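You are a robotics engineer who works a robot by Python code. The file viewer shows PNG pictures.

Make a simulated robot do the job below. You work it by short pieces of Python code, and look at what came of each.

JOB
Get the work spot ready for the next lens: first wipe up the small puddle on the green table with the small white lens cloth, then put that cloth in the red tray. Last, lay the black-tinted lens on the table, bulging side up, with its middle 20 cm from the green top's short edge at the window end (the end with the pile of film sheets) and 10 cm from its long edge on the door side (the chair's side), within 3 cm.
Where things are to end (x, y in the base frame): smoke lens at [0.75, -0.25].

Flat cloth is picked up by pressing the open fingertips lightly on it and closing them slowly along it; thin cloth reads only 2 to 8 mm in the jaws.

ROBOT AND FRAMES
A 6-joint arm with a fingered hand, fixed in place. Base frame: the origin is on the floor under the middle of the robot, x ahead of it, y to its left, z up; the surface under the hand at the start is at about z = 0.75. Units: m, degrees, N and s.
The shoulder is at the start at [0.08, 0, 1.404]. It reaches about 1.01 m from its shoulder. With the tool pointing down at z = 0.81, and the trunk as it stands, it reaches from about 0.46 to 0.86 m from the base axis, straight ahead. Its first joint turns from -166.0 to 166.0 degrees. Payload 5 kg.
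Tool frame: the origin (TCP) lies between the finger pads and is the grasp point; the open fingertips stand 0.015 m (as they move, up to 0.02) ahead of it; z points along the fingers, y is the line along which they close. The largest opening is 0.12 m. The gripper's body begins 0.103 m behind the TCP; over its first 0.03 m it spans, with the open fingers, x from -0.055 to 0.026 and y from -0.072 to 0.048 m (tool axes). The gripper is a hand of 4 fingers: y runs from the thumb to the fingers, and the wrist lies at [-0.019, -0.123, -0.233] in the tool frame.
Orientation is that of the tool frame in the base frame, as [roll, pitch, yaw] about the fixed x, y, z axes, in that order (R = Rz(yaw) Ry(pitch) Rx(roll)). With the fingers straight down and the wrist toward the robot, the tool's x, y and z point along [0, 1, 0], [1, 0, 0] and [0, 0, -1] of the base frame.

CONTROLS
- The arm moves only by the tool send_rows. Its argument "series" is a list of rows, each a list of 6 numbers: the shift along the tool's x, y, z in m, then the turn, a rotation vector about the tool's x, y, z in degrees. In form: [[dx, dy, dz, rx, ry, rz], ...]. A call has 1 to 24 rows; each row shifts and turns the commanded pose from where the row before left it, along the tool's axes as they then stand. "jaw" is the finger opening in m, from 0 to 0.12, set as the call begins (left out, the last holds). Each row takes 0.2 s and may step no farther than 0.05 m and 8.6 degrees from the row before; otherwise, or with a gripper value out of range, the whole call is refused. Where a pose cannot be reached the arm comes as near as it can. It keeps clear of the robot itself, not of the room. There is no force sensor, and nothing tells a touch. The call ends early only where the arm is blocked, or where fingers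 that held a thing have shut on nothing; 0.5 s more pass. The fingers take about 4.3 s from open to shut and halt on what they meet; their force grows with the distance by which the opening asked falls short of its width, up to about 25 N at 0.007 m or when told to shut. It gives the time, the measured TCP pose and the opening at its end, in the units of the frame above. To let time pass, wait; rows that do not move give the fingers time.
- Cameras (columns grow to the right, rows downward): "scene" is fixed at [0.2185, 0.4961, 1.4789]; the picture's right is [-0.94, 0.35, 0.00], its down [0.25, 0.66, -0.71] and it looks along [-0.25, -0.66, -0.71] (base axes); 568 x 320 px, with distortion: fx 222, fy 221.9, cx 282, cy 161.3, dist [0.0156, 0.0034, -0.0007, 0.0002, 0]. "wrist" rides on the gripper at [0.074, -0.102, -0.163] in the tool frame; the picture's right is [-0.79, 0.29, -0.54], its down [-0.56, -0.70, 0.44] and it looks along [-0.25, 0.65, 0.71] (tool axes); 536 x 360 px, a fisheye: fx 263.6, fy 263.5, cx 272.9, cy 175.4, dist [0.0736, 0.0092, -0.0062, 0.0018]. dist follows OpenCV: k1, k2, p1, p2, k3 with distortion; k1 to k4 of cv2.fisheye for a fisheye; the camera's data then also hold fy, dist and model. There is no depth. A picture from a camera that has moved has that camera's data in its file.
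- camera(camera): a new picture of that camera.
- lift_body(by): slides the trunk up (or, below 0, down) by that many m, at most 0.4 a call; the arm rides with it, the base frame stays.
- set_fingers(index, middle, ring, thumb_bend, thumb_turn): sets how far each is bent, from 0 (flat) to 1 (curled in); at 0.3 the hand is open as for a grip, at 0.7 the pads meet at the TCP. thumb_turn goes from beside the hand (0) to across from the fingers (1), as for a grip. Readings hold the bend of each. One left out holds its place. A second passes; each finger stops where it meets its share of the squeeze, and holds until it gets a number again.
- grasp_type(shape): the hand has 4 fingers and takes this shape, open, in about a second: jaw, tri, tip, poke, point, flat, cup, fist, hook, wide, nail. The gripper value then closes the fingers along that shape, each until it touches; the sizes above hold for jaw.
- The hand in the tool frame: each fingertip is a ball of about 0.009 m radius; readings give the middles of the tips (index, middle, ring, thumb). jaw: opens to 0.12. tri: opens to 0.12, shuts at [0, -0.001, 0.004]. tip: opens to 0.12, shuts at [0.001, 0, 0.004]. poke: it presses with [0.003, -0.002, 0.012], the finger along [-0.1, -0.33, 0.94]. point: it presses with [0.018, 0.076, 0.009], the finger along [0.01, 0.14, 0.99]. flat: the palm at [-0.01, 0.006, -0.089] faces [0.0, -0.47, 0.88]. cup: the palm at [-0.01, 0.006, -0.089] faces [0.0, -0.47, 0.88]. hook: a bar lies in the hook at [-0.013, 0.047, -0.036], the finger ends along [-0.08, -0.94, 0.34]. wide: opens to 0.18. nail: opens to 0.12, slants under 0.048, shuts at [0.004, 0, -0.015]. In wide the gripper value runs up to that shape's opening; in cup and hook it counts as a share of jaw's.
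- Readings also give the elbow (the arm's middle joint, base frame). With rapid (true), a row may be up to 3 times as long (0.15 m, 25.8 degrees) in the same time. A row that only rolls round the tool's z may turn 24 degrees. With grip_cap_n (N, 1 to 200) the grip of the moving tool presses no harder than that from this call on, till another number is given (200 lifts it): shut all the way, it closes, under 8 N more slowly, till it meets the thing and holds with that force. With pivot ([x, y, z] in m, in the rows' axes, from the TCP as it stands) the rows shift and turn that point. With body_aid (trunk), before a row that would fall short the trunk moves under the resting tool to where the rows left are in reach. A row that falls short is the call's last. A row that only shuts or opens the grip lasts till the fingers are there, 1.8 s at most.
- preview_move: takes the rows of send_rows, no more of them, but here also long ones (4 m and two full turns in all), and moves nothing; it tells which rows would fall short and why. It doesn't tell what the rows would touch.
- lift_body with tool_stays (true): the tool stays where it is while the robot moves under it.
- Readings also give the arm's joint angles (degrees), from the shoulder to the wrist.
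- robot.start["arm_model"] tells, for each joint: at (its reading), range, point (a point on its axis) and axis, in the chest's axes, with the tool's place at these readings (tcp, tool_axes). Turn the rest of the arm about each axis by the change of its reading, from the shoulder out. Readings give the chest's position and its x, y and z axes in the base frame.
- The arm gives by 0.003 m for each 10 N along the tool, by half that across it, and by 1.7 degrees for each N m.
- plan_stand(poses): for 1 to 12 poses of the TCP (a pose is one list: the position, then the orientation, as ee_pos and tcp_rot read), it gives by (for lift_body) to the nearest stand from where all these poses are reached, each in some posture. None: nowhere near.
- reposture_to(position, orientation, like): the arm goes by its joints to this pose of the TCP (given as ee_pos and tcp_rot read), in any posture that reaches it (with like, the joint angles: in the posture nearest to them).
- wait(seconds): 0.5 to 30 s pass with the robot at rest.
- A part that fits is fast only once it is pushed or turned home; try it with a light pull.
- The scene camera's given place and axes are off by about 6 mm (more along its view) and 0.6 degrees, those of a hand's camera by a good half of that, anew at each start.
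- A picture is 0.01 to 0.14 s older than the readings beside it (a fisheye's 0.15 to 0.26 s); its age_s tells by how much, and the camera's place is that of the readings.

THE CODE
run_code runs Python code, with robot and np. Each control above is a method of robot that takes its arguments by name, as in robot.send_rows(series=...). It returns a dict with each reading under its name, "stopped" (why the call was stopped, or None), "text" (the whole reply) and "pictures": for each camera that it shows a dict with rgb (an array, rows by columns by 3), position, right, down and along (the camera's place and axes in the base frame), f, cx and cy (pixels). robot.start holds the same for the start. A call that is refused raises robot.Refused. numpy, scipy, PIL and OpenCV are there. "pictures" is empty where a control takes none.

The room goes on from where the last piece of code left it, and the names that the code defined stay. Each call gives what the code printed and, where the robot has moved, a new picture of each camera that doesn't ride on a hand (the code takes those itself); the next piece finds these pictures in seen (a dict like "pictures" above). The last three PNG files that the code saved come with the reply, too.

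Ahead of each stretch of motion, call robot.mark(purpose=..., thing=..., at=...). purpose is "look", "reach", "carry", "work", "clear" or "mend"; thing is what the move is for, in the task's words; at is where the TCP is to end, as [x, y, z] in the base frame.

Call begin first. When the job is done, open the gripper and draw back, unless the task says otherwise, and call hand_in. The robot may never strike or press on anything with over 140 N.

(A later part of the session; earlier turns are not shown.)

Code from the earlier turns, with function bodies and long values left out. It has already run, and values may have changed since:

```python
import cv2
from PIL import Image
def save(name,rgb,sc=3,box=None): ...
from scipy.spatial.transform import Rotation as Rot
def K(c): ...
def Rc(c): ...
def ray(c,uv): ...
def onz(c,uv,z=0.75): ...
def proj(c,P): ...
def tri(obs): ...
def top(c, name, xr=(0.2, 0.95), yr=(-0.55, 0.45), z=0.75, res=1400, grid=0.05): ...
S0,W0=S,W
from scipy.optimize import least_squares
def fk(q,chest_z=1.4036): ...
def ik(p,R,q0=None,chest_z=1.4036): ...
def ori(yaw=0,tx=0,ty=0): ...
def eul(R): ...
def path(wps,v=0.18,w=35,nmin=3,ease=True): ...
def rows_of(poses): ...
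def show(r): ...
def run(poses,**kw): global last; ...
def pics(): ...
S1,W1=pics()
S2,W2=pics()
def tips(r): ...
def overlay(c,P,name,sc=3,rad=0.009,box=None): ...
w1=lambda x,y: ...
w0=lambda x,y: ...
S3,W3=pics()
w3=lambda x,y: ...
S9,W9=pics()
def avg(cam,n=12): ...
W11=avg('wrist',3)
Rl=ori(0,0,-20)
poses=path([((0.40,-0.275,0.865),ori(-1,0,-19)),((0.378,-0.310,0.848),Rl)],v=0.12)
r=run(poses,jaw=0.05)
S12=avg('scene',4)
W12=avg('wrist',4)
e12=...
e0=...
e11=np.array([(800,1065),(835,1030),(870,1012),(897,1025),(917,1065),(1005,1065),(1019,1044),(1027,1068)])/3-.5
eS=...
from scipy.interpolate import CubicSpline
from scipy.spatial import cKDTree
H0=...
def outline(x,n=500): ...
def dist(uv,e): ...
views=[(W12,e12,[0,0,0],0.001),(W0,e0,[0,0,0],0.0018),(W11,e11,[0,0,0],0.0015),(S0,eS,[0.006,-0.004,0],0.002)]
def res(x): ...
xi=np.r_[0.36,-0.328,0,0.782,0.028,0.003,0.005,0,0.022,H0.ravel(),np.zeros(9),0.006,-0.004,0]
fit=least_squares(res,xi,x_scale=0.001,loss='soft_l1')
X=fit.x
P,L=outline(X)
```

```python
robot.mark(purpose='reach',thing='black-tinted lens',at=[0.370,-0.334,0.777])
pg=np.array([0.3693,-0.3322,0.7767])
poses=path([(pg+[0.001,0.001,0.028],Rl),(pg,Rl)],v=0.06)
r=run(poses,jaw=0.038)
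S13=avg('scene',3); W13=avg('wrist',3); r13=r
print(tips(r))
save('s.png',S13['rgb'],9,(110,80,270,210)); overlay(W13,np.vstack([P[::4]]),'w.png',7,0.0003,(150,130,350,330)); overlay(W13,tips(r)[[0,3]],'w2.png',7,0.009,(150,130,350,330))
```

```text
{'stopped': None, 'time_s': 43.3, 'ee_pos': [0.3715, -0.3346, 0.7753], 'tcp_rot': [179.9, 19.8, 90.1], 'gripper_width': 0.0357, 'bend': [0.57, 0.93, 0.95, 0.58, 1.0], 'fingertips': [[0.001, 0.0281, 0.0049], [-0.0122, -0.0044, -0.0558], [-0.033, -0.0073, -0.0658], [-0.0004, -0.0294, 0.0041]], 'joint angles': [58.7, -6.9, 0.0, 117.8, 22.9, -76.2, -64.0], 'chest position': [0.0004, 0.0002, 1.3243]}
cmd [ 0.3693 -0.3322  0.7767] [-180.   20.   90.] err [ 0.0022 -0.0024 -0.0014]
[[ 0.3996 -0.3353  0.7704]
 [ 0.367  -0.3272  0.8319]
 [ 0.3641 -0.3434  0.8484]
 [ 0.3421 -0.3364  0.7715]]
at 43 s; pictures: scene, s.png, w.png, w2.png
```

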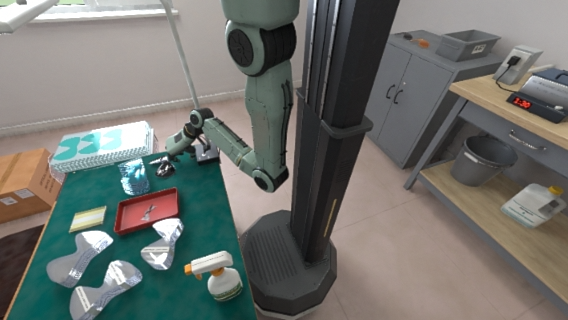

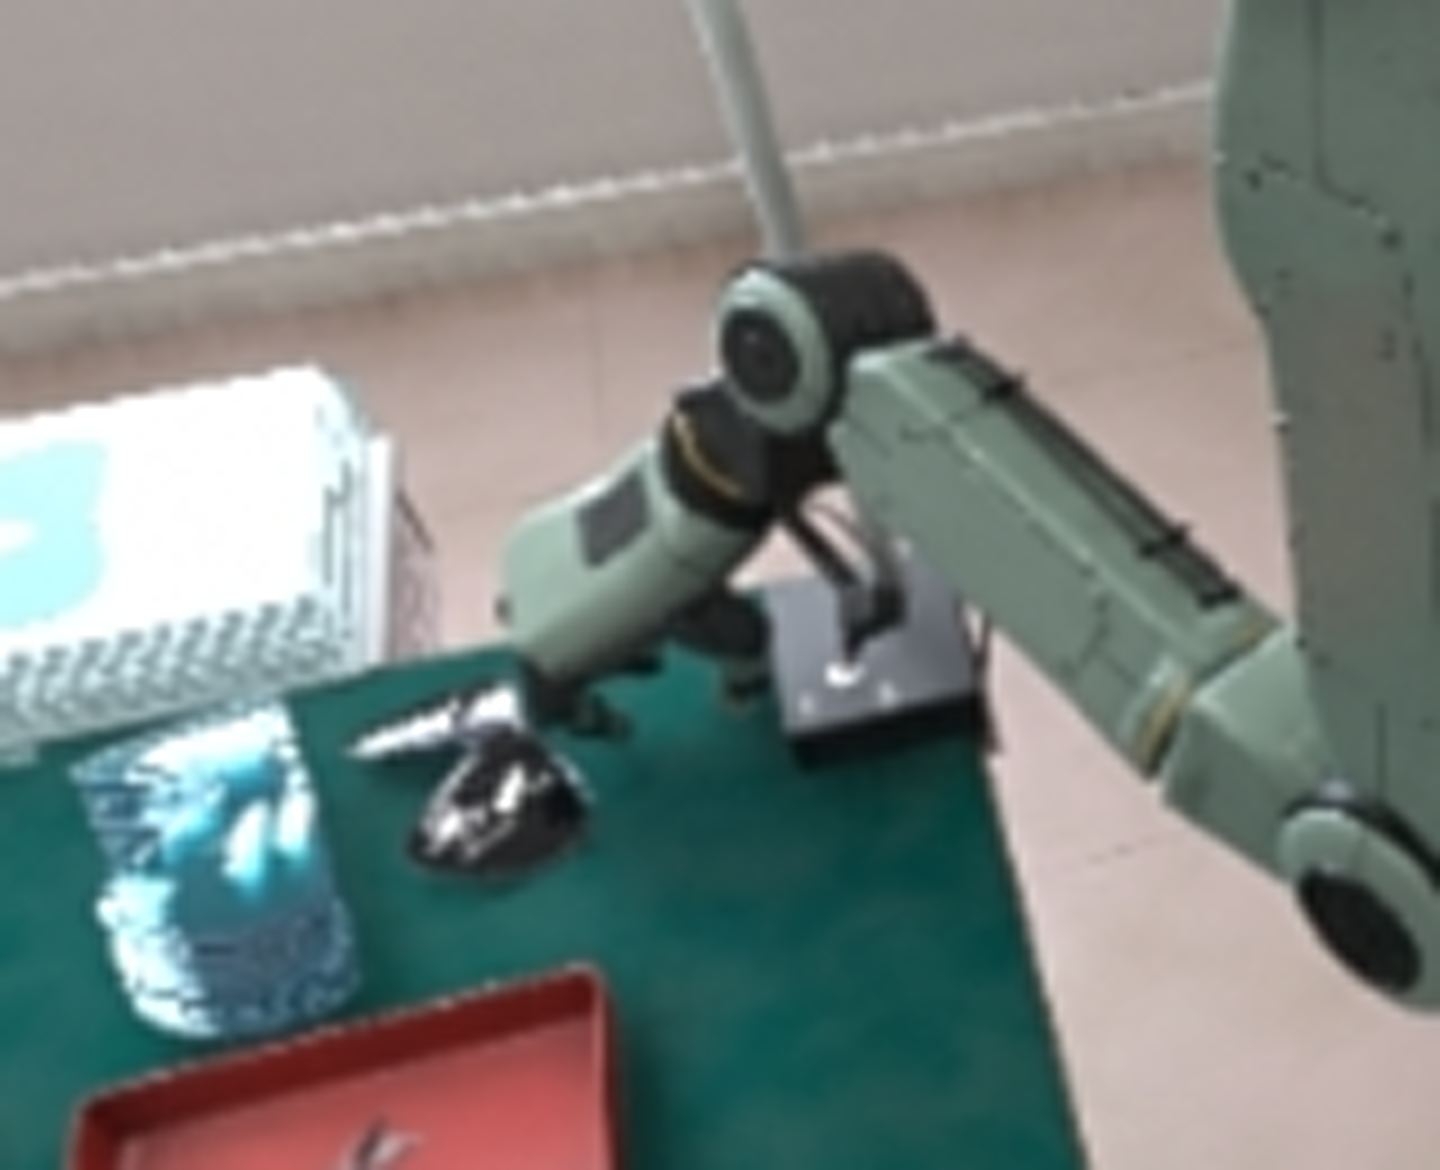

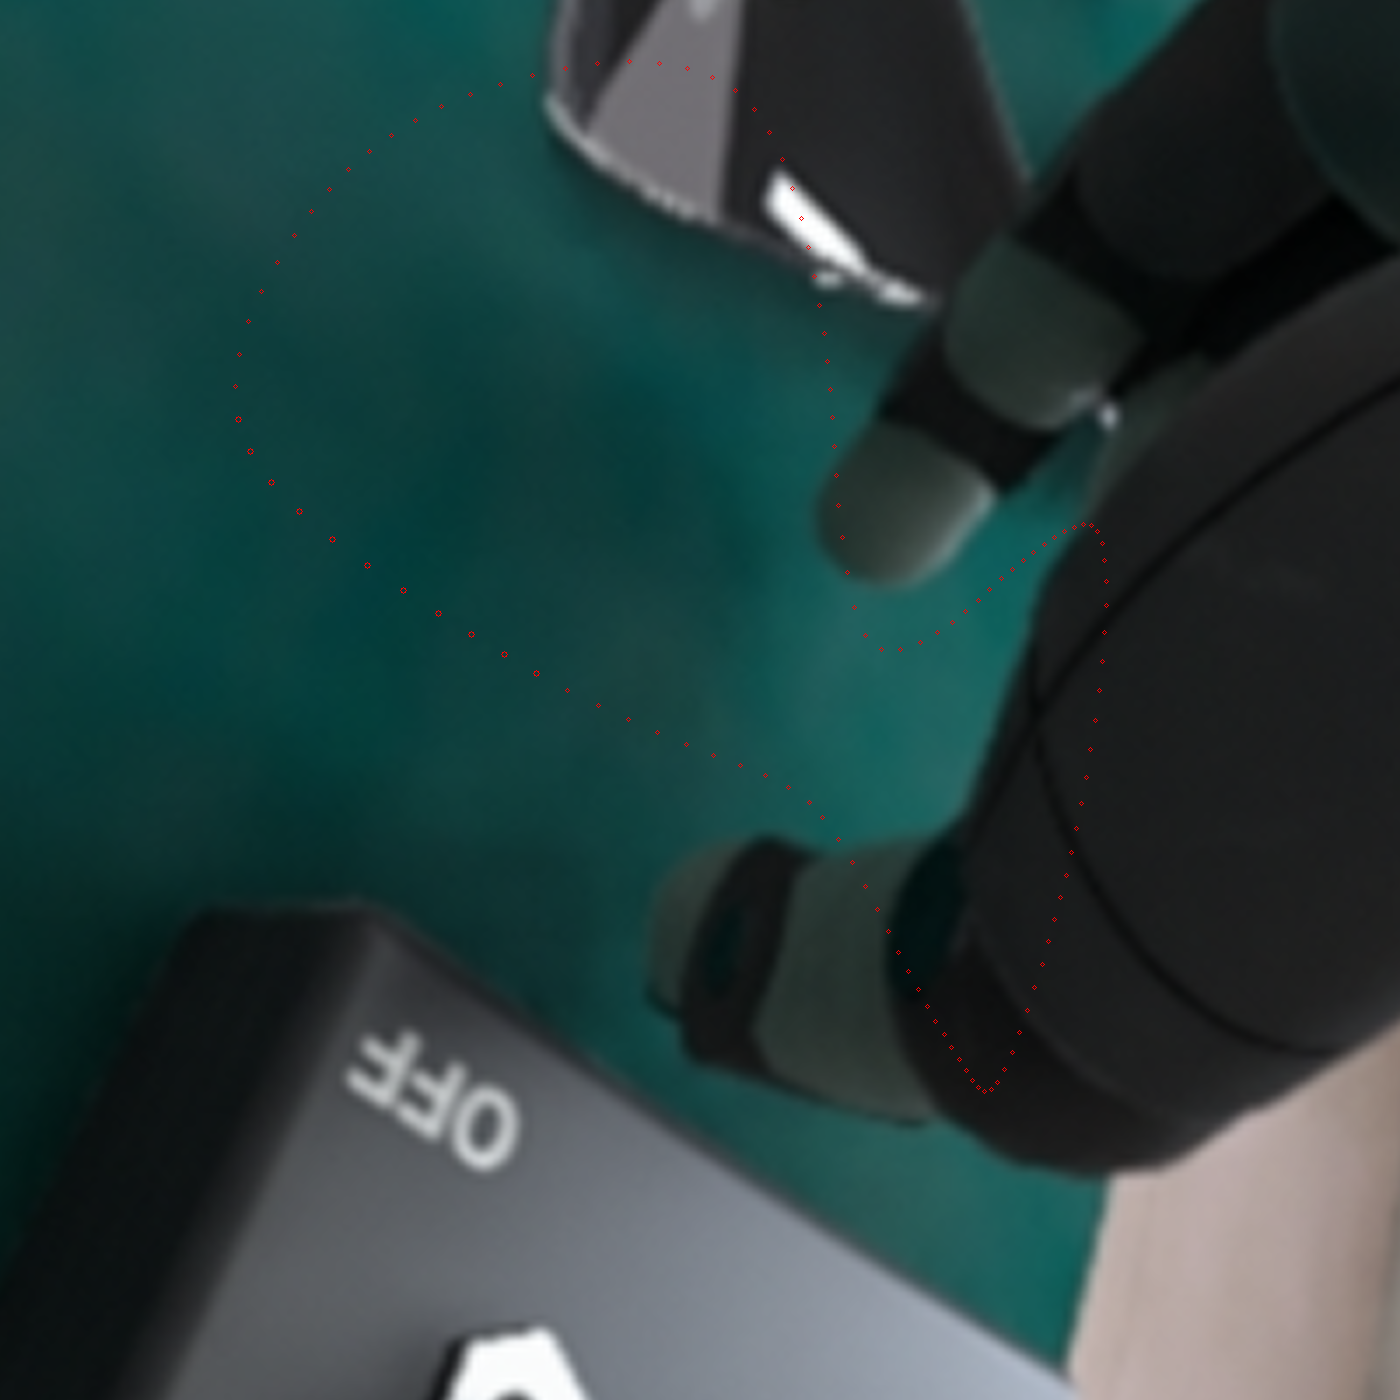

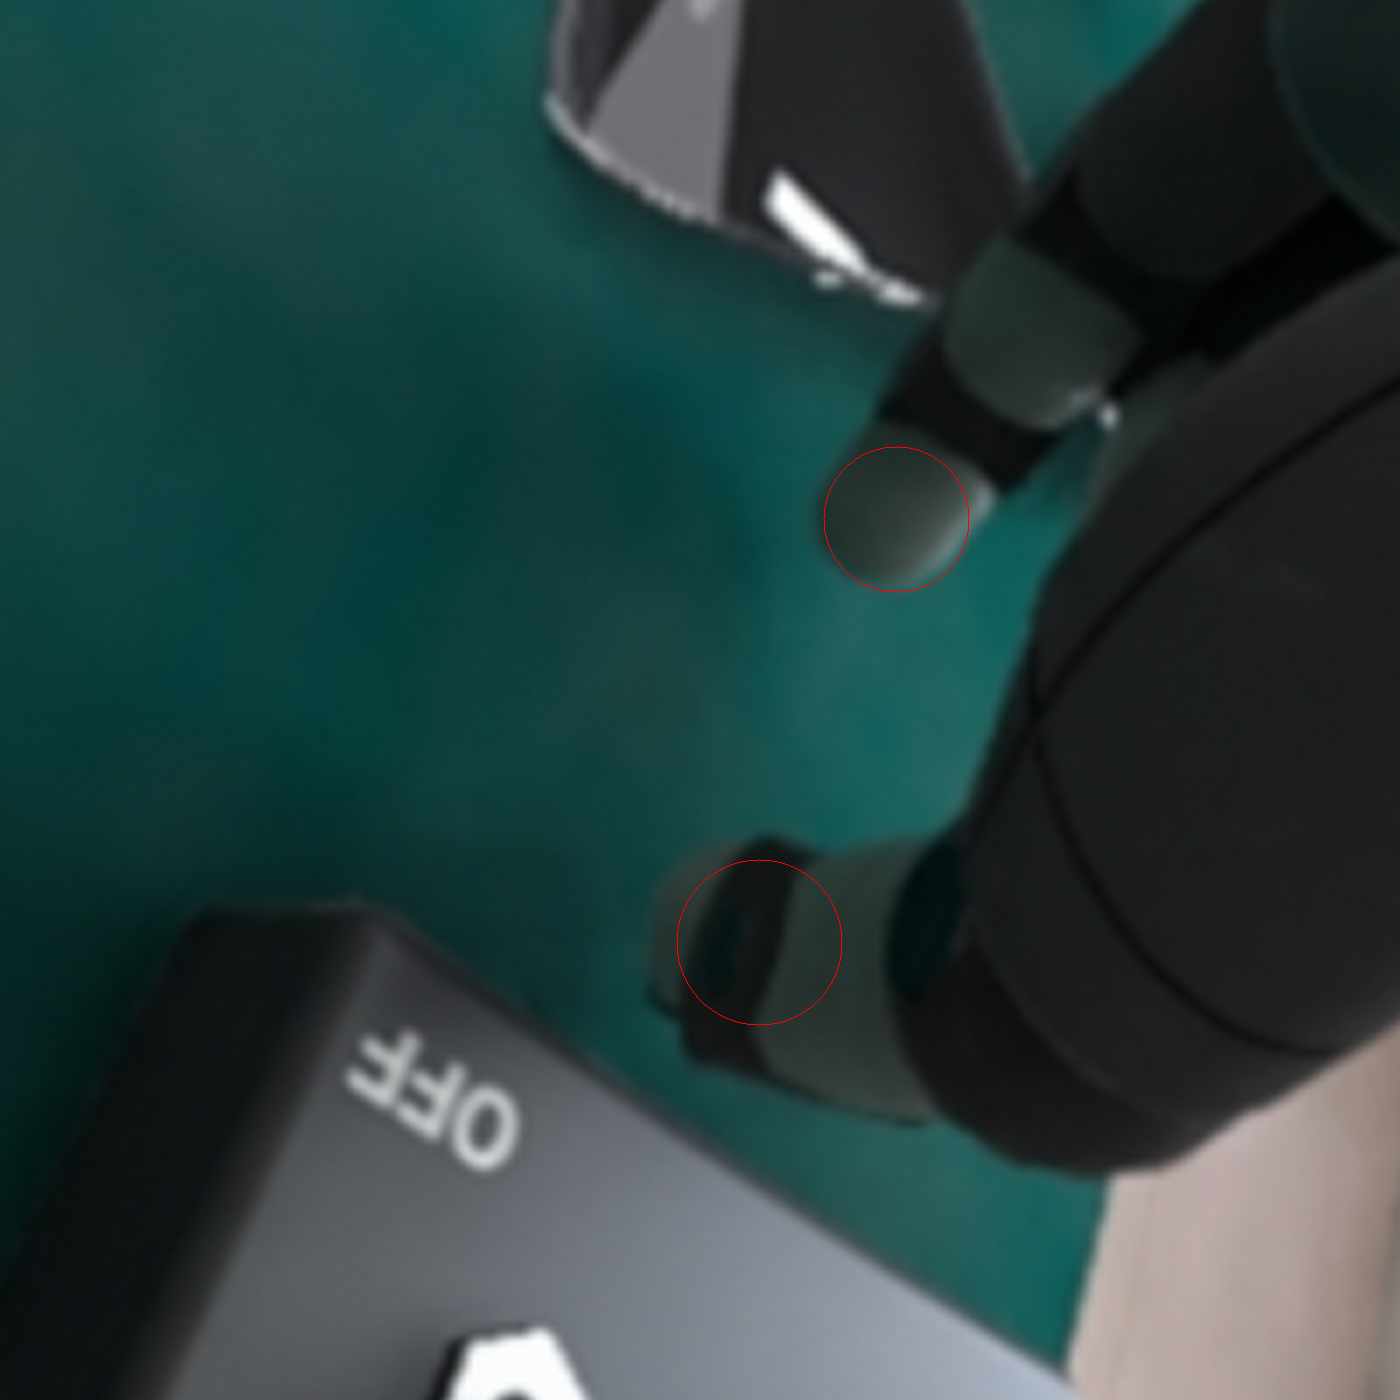

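```python
print(r13['text'])
S13=avg('scene',10); W13=avg('wrist',6)
save('w.png',W13['rgb'],3); save('w2.png',W13['rgb'],9,(210,70,350,210)); save('s.png',S13['rgb'],16,(135,135,210,190))
```

```text
time_s: 43.3
ee_pos: [0.3715, -0.3346, 0.7753]
tcp_rot: [179.9, 19.8, 90.1]
gripper_width: 0.0357
shape: tip
bend: [0.57, 0.93, 0.95, 0.58, 1.0]
fingertips: [[0.001, 0.0281, 0.0049], [-0.0122, -0.0044, -0.0558], [-0.033, -0.0073, -0.0658], [-0.0004, -0.0294, 0.0041]]
joint angles: [58.7, -6.9, 0.0, 117.8, 22.9, -76.2, -64.0]
elbow: [0.075, 0.0086, 0.9168]
joints allow a turn about the tool's z of: [150.0, -60.0]
trunk travel left (down, up): [-0.603, 0.237]
chest position: [0.0004, 0.0002, 1.3243]
chest axes: [[1.0, 0.0, 0.0], [0.0, 1.0, 0.0], [0.0, 0.0, 1.0]]
at 43 s; pictures: w.png, w2.png, s.png
```

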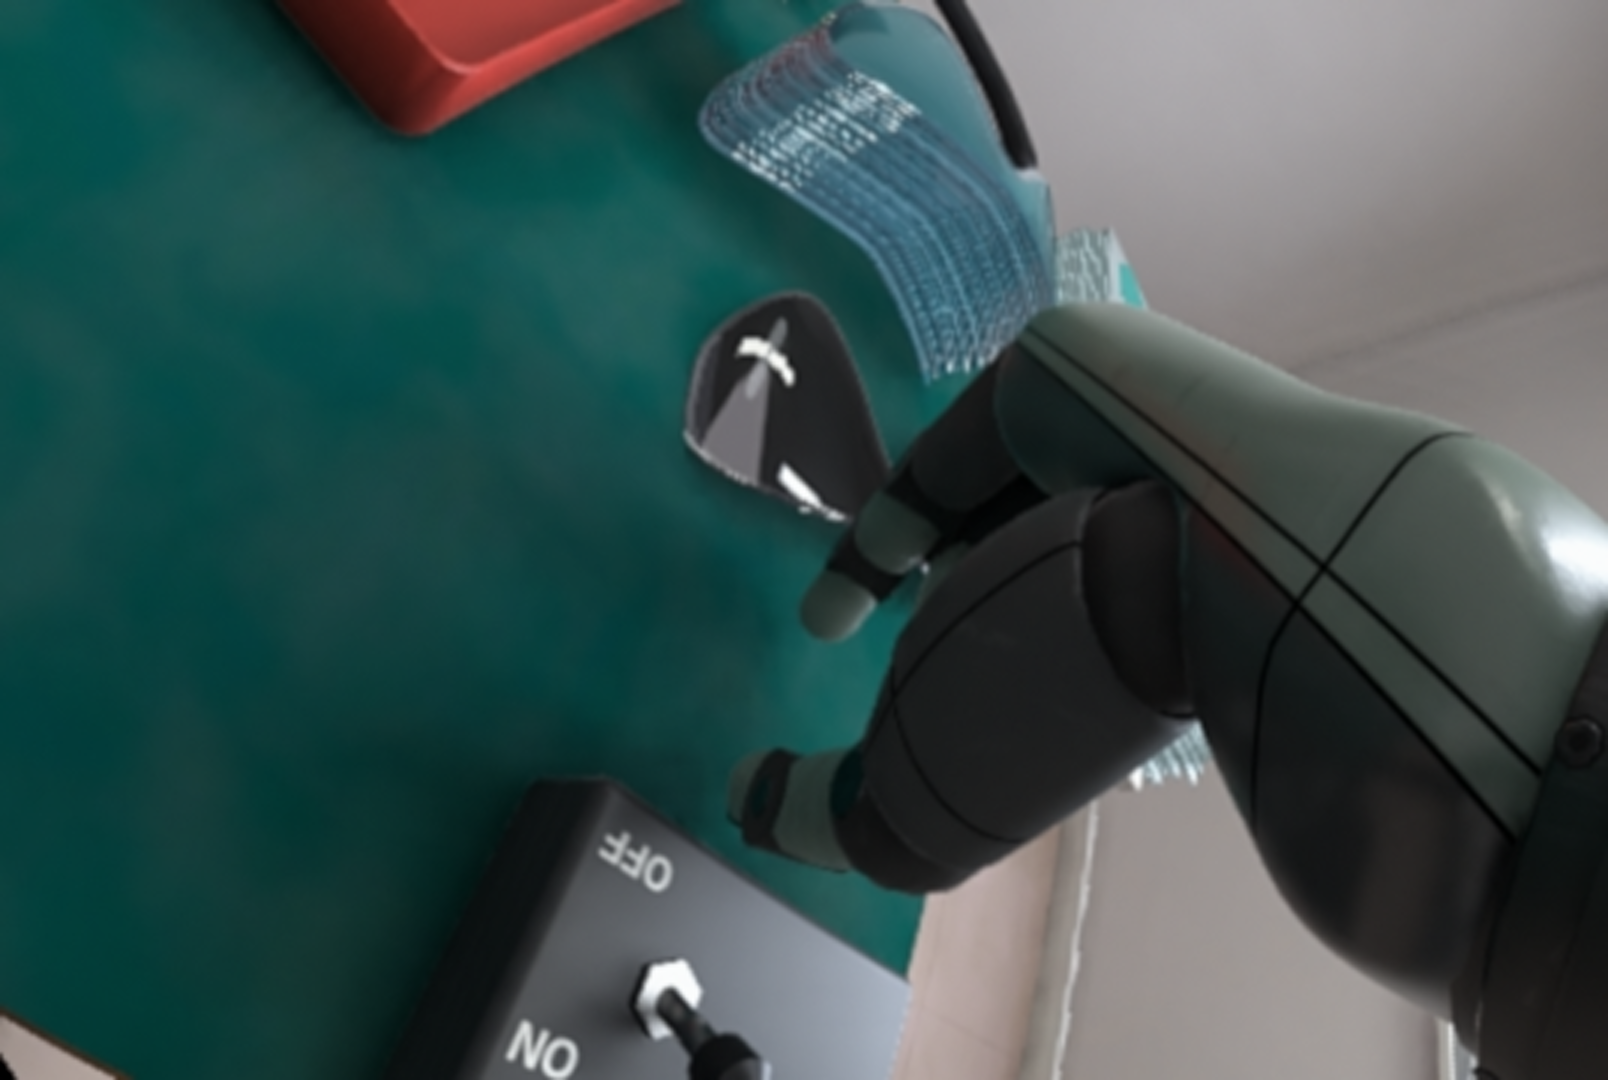

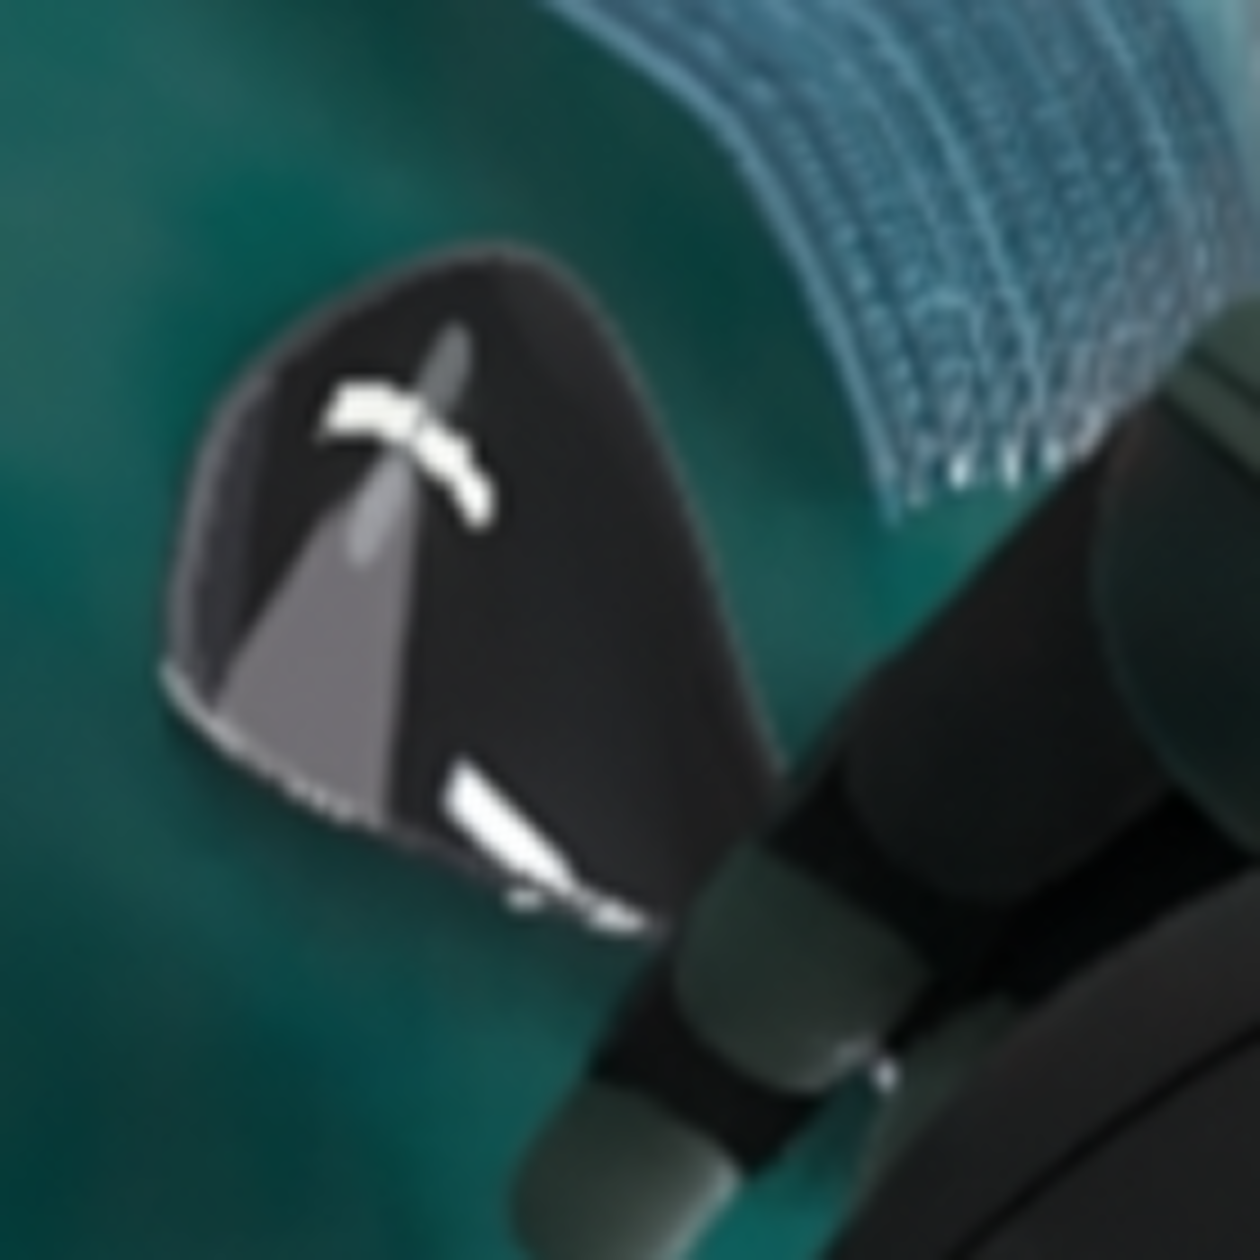

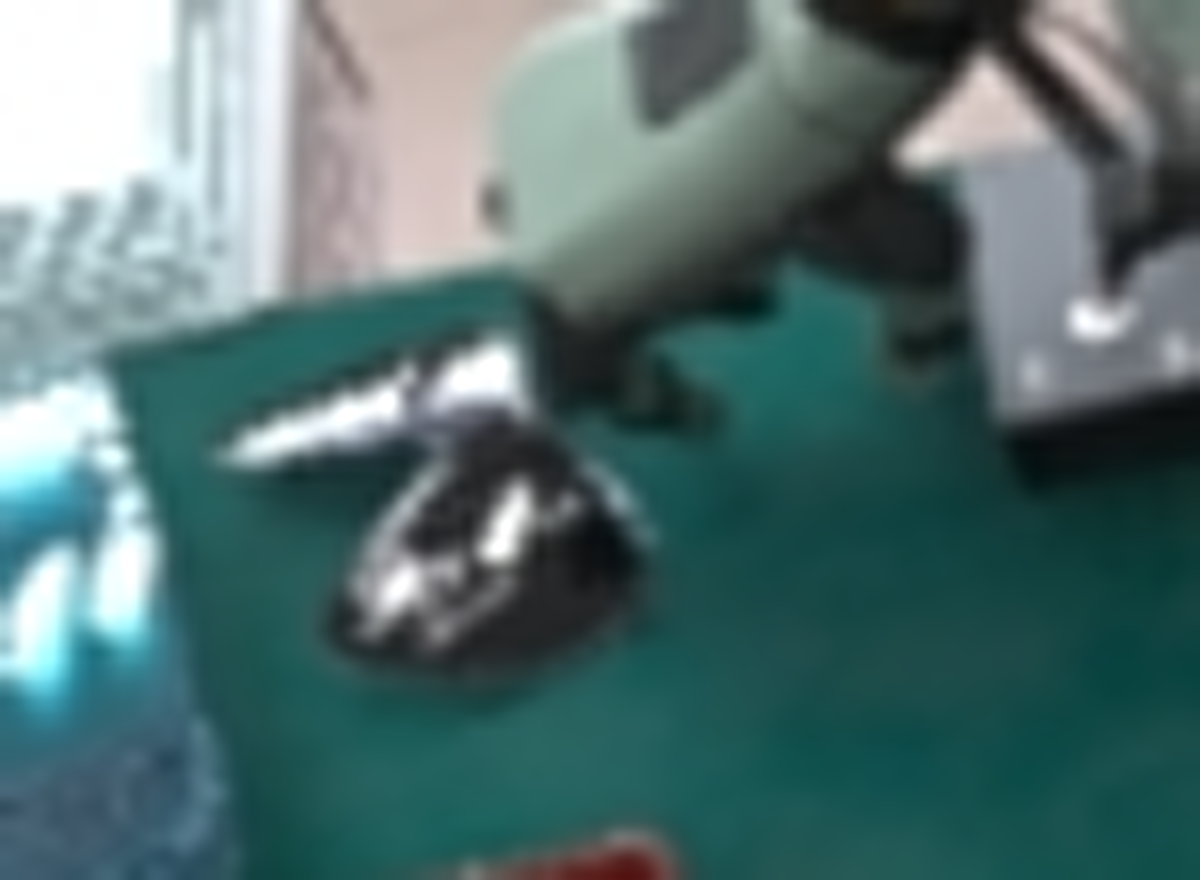

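```python
t3=lambda x,y:(x/3-.5,y/3-.5); s16=lambda x,y:(155+x/16-.5,135+y/16-.5); s6=lambda x,y:(x/6-.5,110+y/6-.5); w09=lambda x,y:(170+x/9-.5,210+y/9-.5)
cams={'S':S0,'W0':W0,'W1':W1,'W3':W3,'W9':W9,'W11':W11,'W12':W12,'W13':W13}
obs={'offO':{'W0':w09(375,868),'W12':t3(530,927),'W13':t3(656,876)},
'onO':{'W0':w09(243,1107),'W12':t3(455,1055),'W13':t3(562,1056)},
'nut':{'W0':w09(395,1025),'W12':t3(538,1015),'W13':t3(668,995),'S':s16(783,312)},
'bc':{'W0':w09(295,750),'W12':t3(497,862),'W13':t3(612,780),'S':s16(675,422)},
'bf':{'W12':t3(760,1013),'W13':t3(912,982),'S':s16(637,165)},
'pnl':{'W0':w0(650,808),'W9':t3(305,772),'W11':t3(668,368),'S':s6(615,675)},
'pfl':{'W0':w0(840,628),'W9':t3(407,525),'W11':t3(735,260),'W1':w1(1140,185),'S':s6(417,733)},
'pfr':{'W0':w0(1085,815),'W9':t3(603,602),'W11':t3(843,347),'W1':t3(830,698),'W12':t3(770,70),'S':s6(455,615)},
'pnr':{'W0':w0(925,1008),'W9':t3(543,848),'W11':t3(802,460),'W12':t3(705,113),'S':s6(637,575)},
'c2':{'W3':w3(620,435),'W1':w1(628,120),'W0':w0(668,425)},
'c6':{'W3':w3(746,456),'W1':w1(728,137),'W0':w0(697,463)},
'c1':{'W1':w1(1022,328),'W0':w0(710,590),'S':s6(432,780)},
'cl':{'W11':t3(520,722),'W12':t3(378,119)}}
cn=list(cams); pn=list(obs)
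def adj(c,d):
    R=Rc(c); R2=R@Rot.from_rotvec(d[3:]).as_matrix(); o=dict(c); o['position']=c['position']+R@d[:3]; o['right'],o['down'],o['along']=R2.T; return o
def camset(x):
    return {n:adj(cams[n],x[6+6*i:12+6*i]+(0 if n=='S' else x[:6])) for i,n in enumerate(cn)}
def resb(x):
    C=camset(x); Pt=x[6+6*len(cn):].reshape(-1,3); o=[x[:3]/0.003,x[3:6]/0.005]
    for i,n in enumerate(cn):
        d=x[6+6*i:12+6*i]; o+=[d[:3]/(0.007 if n=='S' else 0.0006),d[3:]/(0.01 if n=='S' else 0.0018)]
    for j,n in enumerate(pn):
        for k,uv in obs[n].items(): o.append((proj(C[k],Pt[j])[0]-uv)/0.6)
    o.append((proj(adj(W13,x[:6]),tips(r13)[0])[0]-np.array([150+889/7-.5,130+515/7-.5]))/0.5)
    return np.concatenate(o)
xb=np.r_[np.zeros(6+6*len(cn)),np.concatenate([tri([(cams[k],uv) for k,uv in obs[n].items()])[0] for n in pn])]
fb=least_squares(resb,xb,x_scale=0.001,loss='soft_l1'); C=camset(fb.x); mount=fb.x[:6]; sadj=fb.x[6:12]
print(fb.cost,mount,sadj)
for n,p_ in zip(pn,fb.x[6+6*len(cn):].reshape(-1,3)): print(n,p_)
e13=np.array([(160,675),(168,590),(190,480),(220,405),(280,338),(380,277),(490,240),(555,255),(615,325),(680,470),(730,620),(780,760),(660,932),(600,925),(480,878),(380,835),(290,795),(200,735)])/9+[210-.5,70-.5]
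eS2=np.array([(215,460),(270,468),(350,450),(425,460),(380,520),(330,600),(330,645),(400,678),(500,680),(600,645),(650,580),(645,520),(590,455)])/16+[135-.5,135-.5]
V=[(C['W12'],e12,0),(C['W0'],e0,0),(C['W11'],e11,0),(C['S'],eS,0),(C['W13'],e13,1),(C['S'],eS2,1)]
def two(x):
    y=x.copy(); y[:3]=x[29:32]; y[3]+=x[32]; y[6]+=x[33]; return outline(x)[0],outline(y)[0]
def res2(x):
    Ps=two(x); o=[dist(proj(c,Ps[k]),e)/0.6 for c,e,k in V]
    o+=[(x[9:29]-H0.ravel())/0.006,[x[5]/0.008,x[7]/0.004,x[32]/0.002,x[33]/0.005]]
    return np.concatenate(o)
f2=least_squares(res2,np.r_[X[:29],0.435,-0.335,0.25,0,0],x_scale=0.001,loss='soft_l1'); X2=f2.x; Pa,Pb=two(X2)
print(f2.cost,X2[:9],X2[29:])
for Q in (Pa,Pb): print('brow',Q[0],'notch',Q[250],Q.min(0),Q.max(0))
print(X2[9:29].reshape(-1,2))
overlay(C['W13'],Pb[::4],'a.png',9,0.0003,(210,70,350,210)); overlay(adj(S13,sadj),Pb[::4],'b.png',16,0.0003,(135,135,210,190)); overlay(C['W12'],Pa[::4],'c.png',6,0.0003,(140,170,300,320))
```

```text
20.28734666869676 [ 0.0004 -0.0002  0.0023 -0.0049  0.0028  0.    ] [ 0.0004  0.0012  0.0018 -0.0025  0.0071  0.001 ]
offO [ 0.3073 -0.3112  0.7756]
onO [ 0.2681 -0.3066  0.7766]
nut [ 0.2867 -0.3222  0.7797]
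bc [ 0.3183 -0.2927  0.7752]
bf [ 0.317  -0.405   0.7794]
pnl [ 0.6679 -0.1124  0.7512]
pfl [ 0.7625 -0.1153  0.7547]
pfr [ 0.7603 -0.1951  0.7561]
pnr [ 0.6652 -0.1928  0.7546]
c2 [ 0.8034 -0.0389  0.7496]
c6 [ 0.7953 -0.0529  0.7507]
c1 [ 0.7499 -0.0836  0.752 ]
cl [ 0.4851 -0.1201  0.7538]
31.33756556598108 [ 0.3593 -0.3357  0.0062  0.7724  0.0142  0.0054  0.0037  0.0021  0.0217] [ 0.4414 -0.3492  0.3436 -0.001  -0.0004]
brow [ 0.3593 -0.3357  0.7724] notch [ 0.381  -0.3359  0.7734] [ 0.3515 -0.4101  0.7502] [ 0.432  -0.2609  0.7734]
brow [ 0.4414 -0.3492  0.7715] notch [ 0.462  -0.3423  0.7723] [ 0.4155 -0.4159  0.7492] [ 0.5252 -0.2674  0.7723]
[[ 0.012  -0.0022]
 [ 0.0292 -0.0066]
 [ 0.0498 -0.0072]
 [ 0.0692 -0.0012]
 [ 0.0745  0.018 ]
 [ 0.0684  0.0502]
 [ 0.0412  0.0719]
 [ 0.0317  0.0631]
 [ 0.0181  0.0436]
 [ 0.0073  0.0267]]
at 43 s; pictures: a.png, b.png, c.png
```

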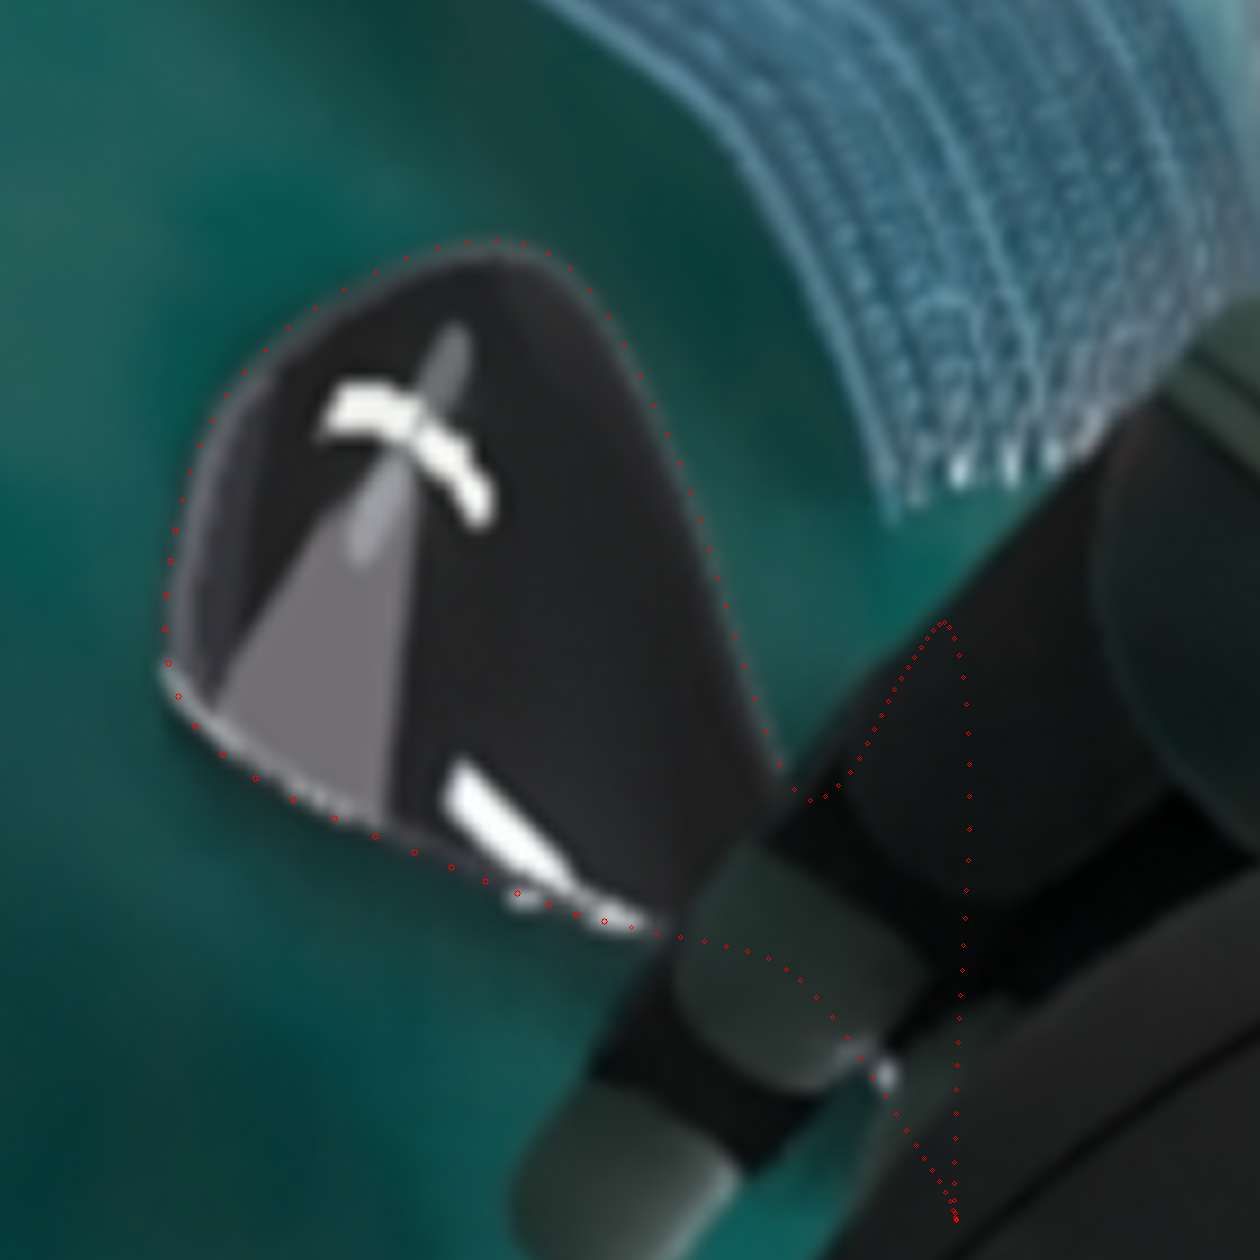

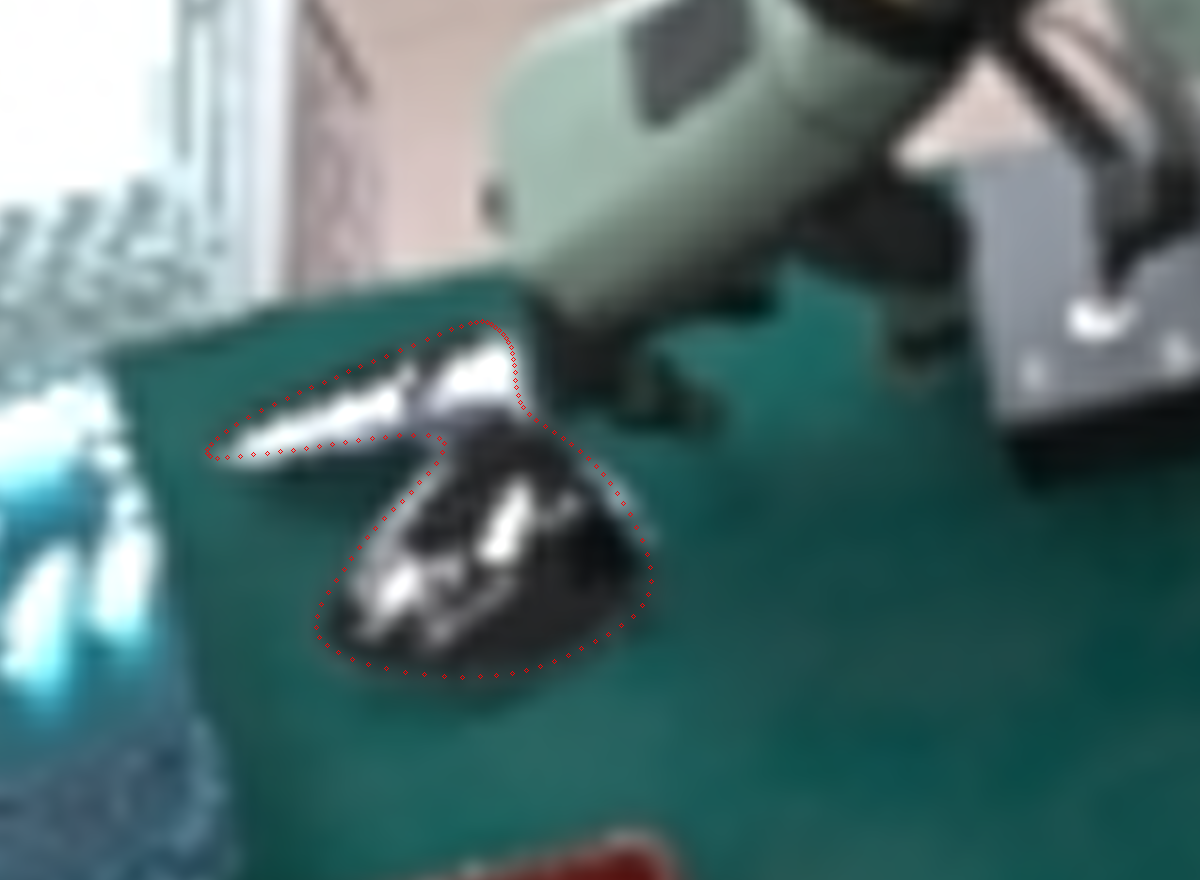

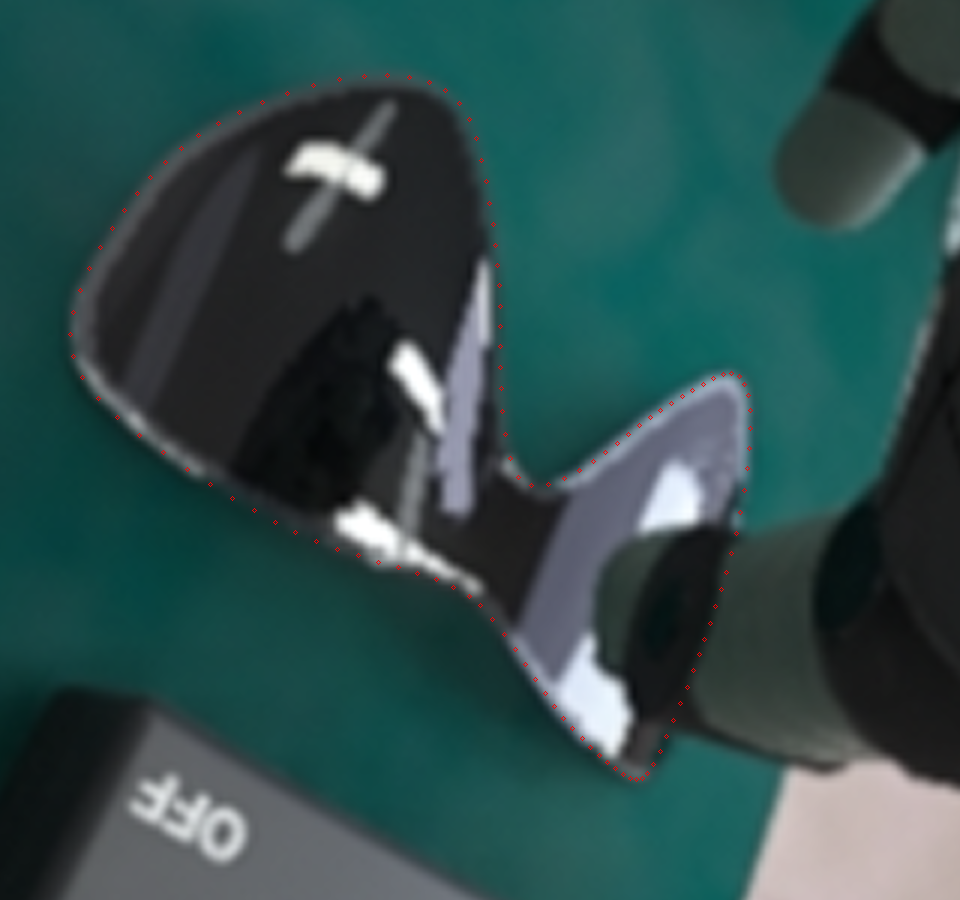

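```python
A3=lambda L:np.array(L)/3-.5
bot=[(C['W13'],A3([(700,120),(715,148),(790,195),(860,243),(890,285),(912,330),(928,380)])),(C['W12'],A3([(600,275),(612,305),(680,345),(755,380),(785,420),(820,483)])),(C['W0'],A3([(638,490),(655,513),(700,525),(770,543),(800,570),(832,590)]))]
tp=[(C['W12'],A3([(878,305),(790,153),(830,190),(855,260),(920,293),(700,205),(720,240),(790,285),(850,320),(890,375),(920,420)])),(C['W0'],A3([(745,370),(790,425),(818,465)])),(C['W13'],A3([(832,30),(860,70),(930,120),(1000,175),(1045,260),(880,5),(950,40),(1010,165)]))]
def stk(p):
    y=X2[:29].copy(); y[:5]=p[:5]; y[6]=p[5]; return outline(y)[0]
ST=[]
for VV,z in ((bot,0.773),(tp,0.83)):
    f=least_squares(lambda p:np.concatenate([dist(proj(c,stk(p)),e) for c,e in VV]+[[(p[4]-0.014)/0.01,(p[5]-0.003)/0.005]]),[0.535,-0.29,0.2,z,0.014,0.003],x_scale=0.001,loss='soft_l1'); print(f.cost,f.x); ST.append(stk(f.x))
import matplotlib; matplotlib.use('Agg')
```

```text
1.978652188966815 [ 0.5301 -0.2902  0.2291  0.7756  0.0142  0.002 ]
3.7900996992874934 [ 0.5285 -0.2913  0.2107  0.8324  0.014   0.    ]
Traceback (most recent call last):
  File "code23", line 10, in <module>
    import matplotlib; matplotlib.use('Agg')
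    ^^^^^^^^^^^^^^^^^
ModuleNotFoundError: No module named 'matplotlib'
at 43 s; pictures: none, as the robot has not moved
```

```python
def plan_img(curves,circles,name,xr=(0.36,0.64),yr=(-0.46,-0.18),res=4000):
    im=np.full((int((xr[1]-xr[0])*res),int((yr[1]-yr[0])*res),3),255,np.uint8)
    px=lambda p:(int((yr[1]-p[1])*res),int((xr[1]-p[0])*res))
    for x in np.arange(xr[0],xr[1],0.02): cv2.line(im,px((x,yr[0])),px((x,yr[1])),(220,220,220)); cv2.putText(im,'%.2f'%x,px((x,yr[1])),0,0.5,(0,0,0))
    for y in np.arange(yr[0],yr[1],0.02): cv2.line(im,px((xr[0],y)),px((xr[1],y)),(220,220,220)); cv2.putText(im,'%.2f'%y,px((xr[1]-0.004,y)),0,0.5,(0,0,0))
    for Q,col in curves: cv2.polylines(im,[np.array([px(p) for p in Q])],True,col,2)
    for p,rad,col in circles: cv2.circle(im,px(p),int(rad*res),col,1)
    Image.fromarray(im).save(name)
yw=X2[31]; uc=np.array([np.cos(yw),np.sin(yw),0]); ul=np.array([-np.sin(yw),np.cos(yw),0]); B=Pb[0].copy()
plan_img([(Pb,(0,0,0)),(ST[0],(0,0,255)),(ST[1],(0,180,255))],[(B+0.086*uc,0.009,(255,0,0)),(B-0.03*uc,0.012,(255,0,0)),(B+0.089*uc+0.02*ul,0.01,(255,128,0))],'p.png')
overlay(C['W12'],np.vstack(ST)[::4],'c.png',8,0.0003,(190,40,330,170)); overlay(adj(W2,mount),np.vstack(ST)[::4],'d.png',8,0.0003,(340,240,480,360))
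```

```text
at 43 s; pictures: p.png, c.png, d.png
```

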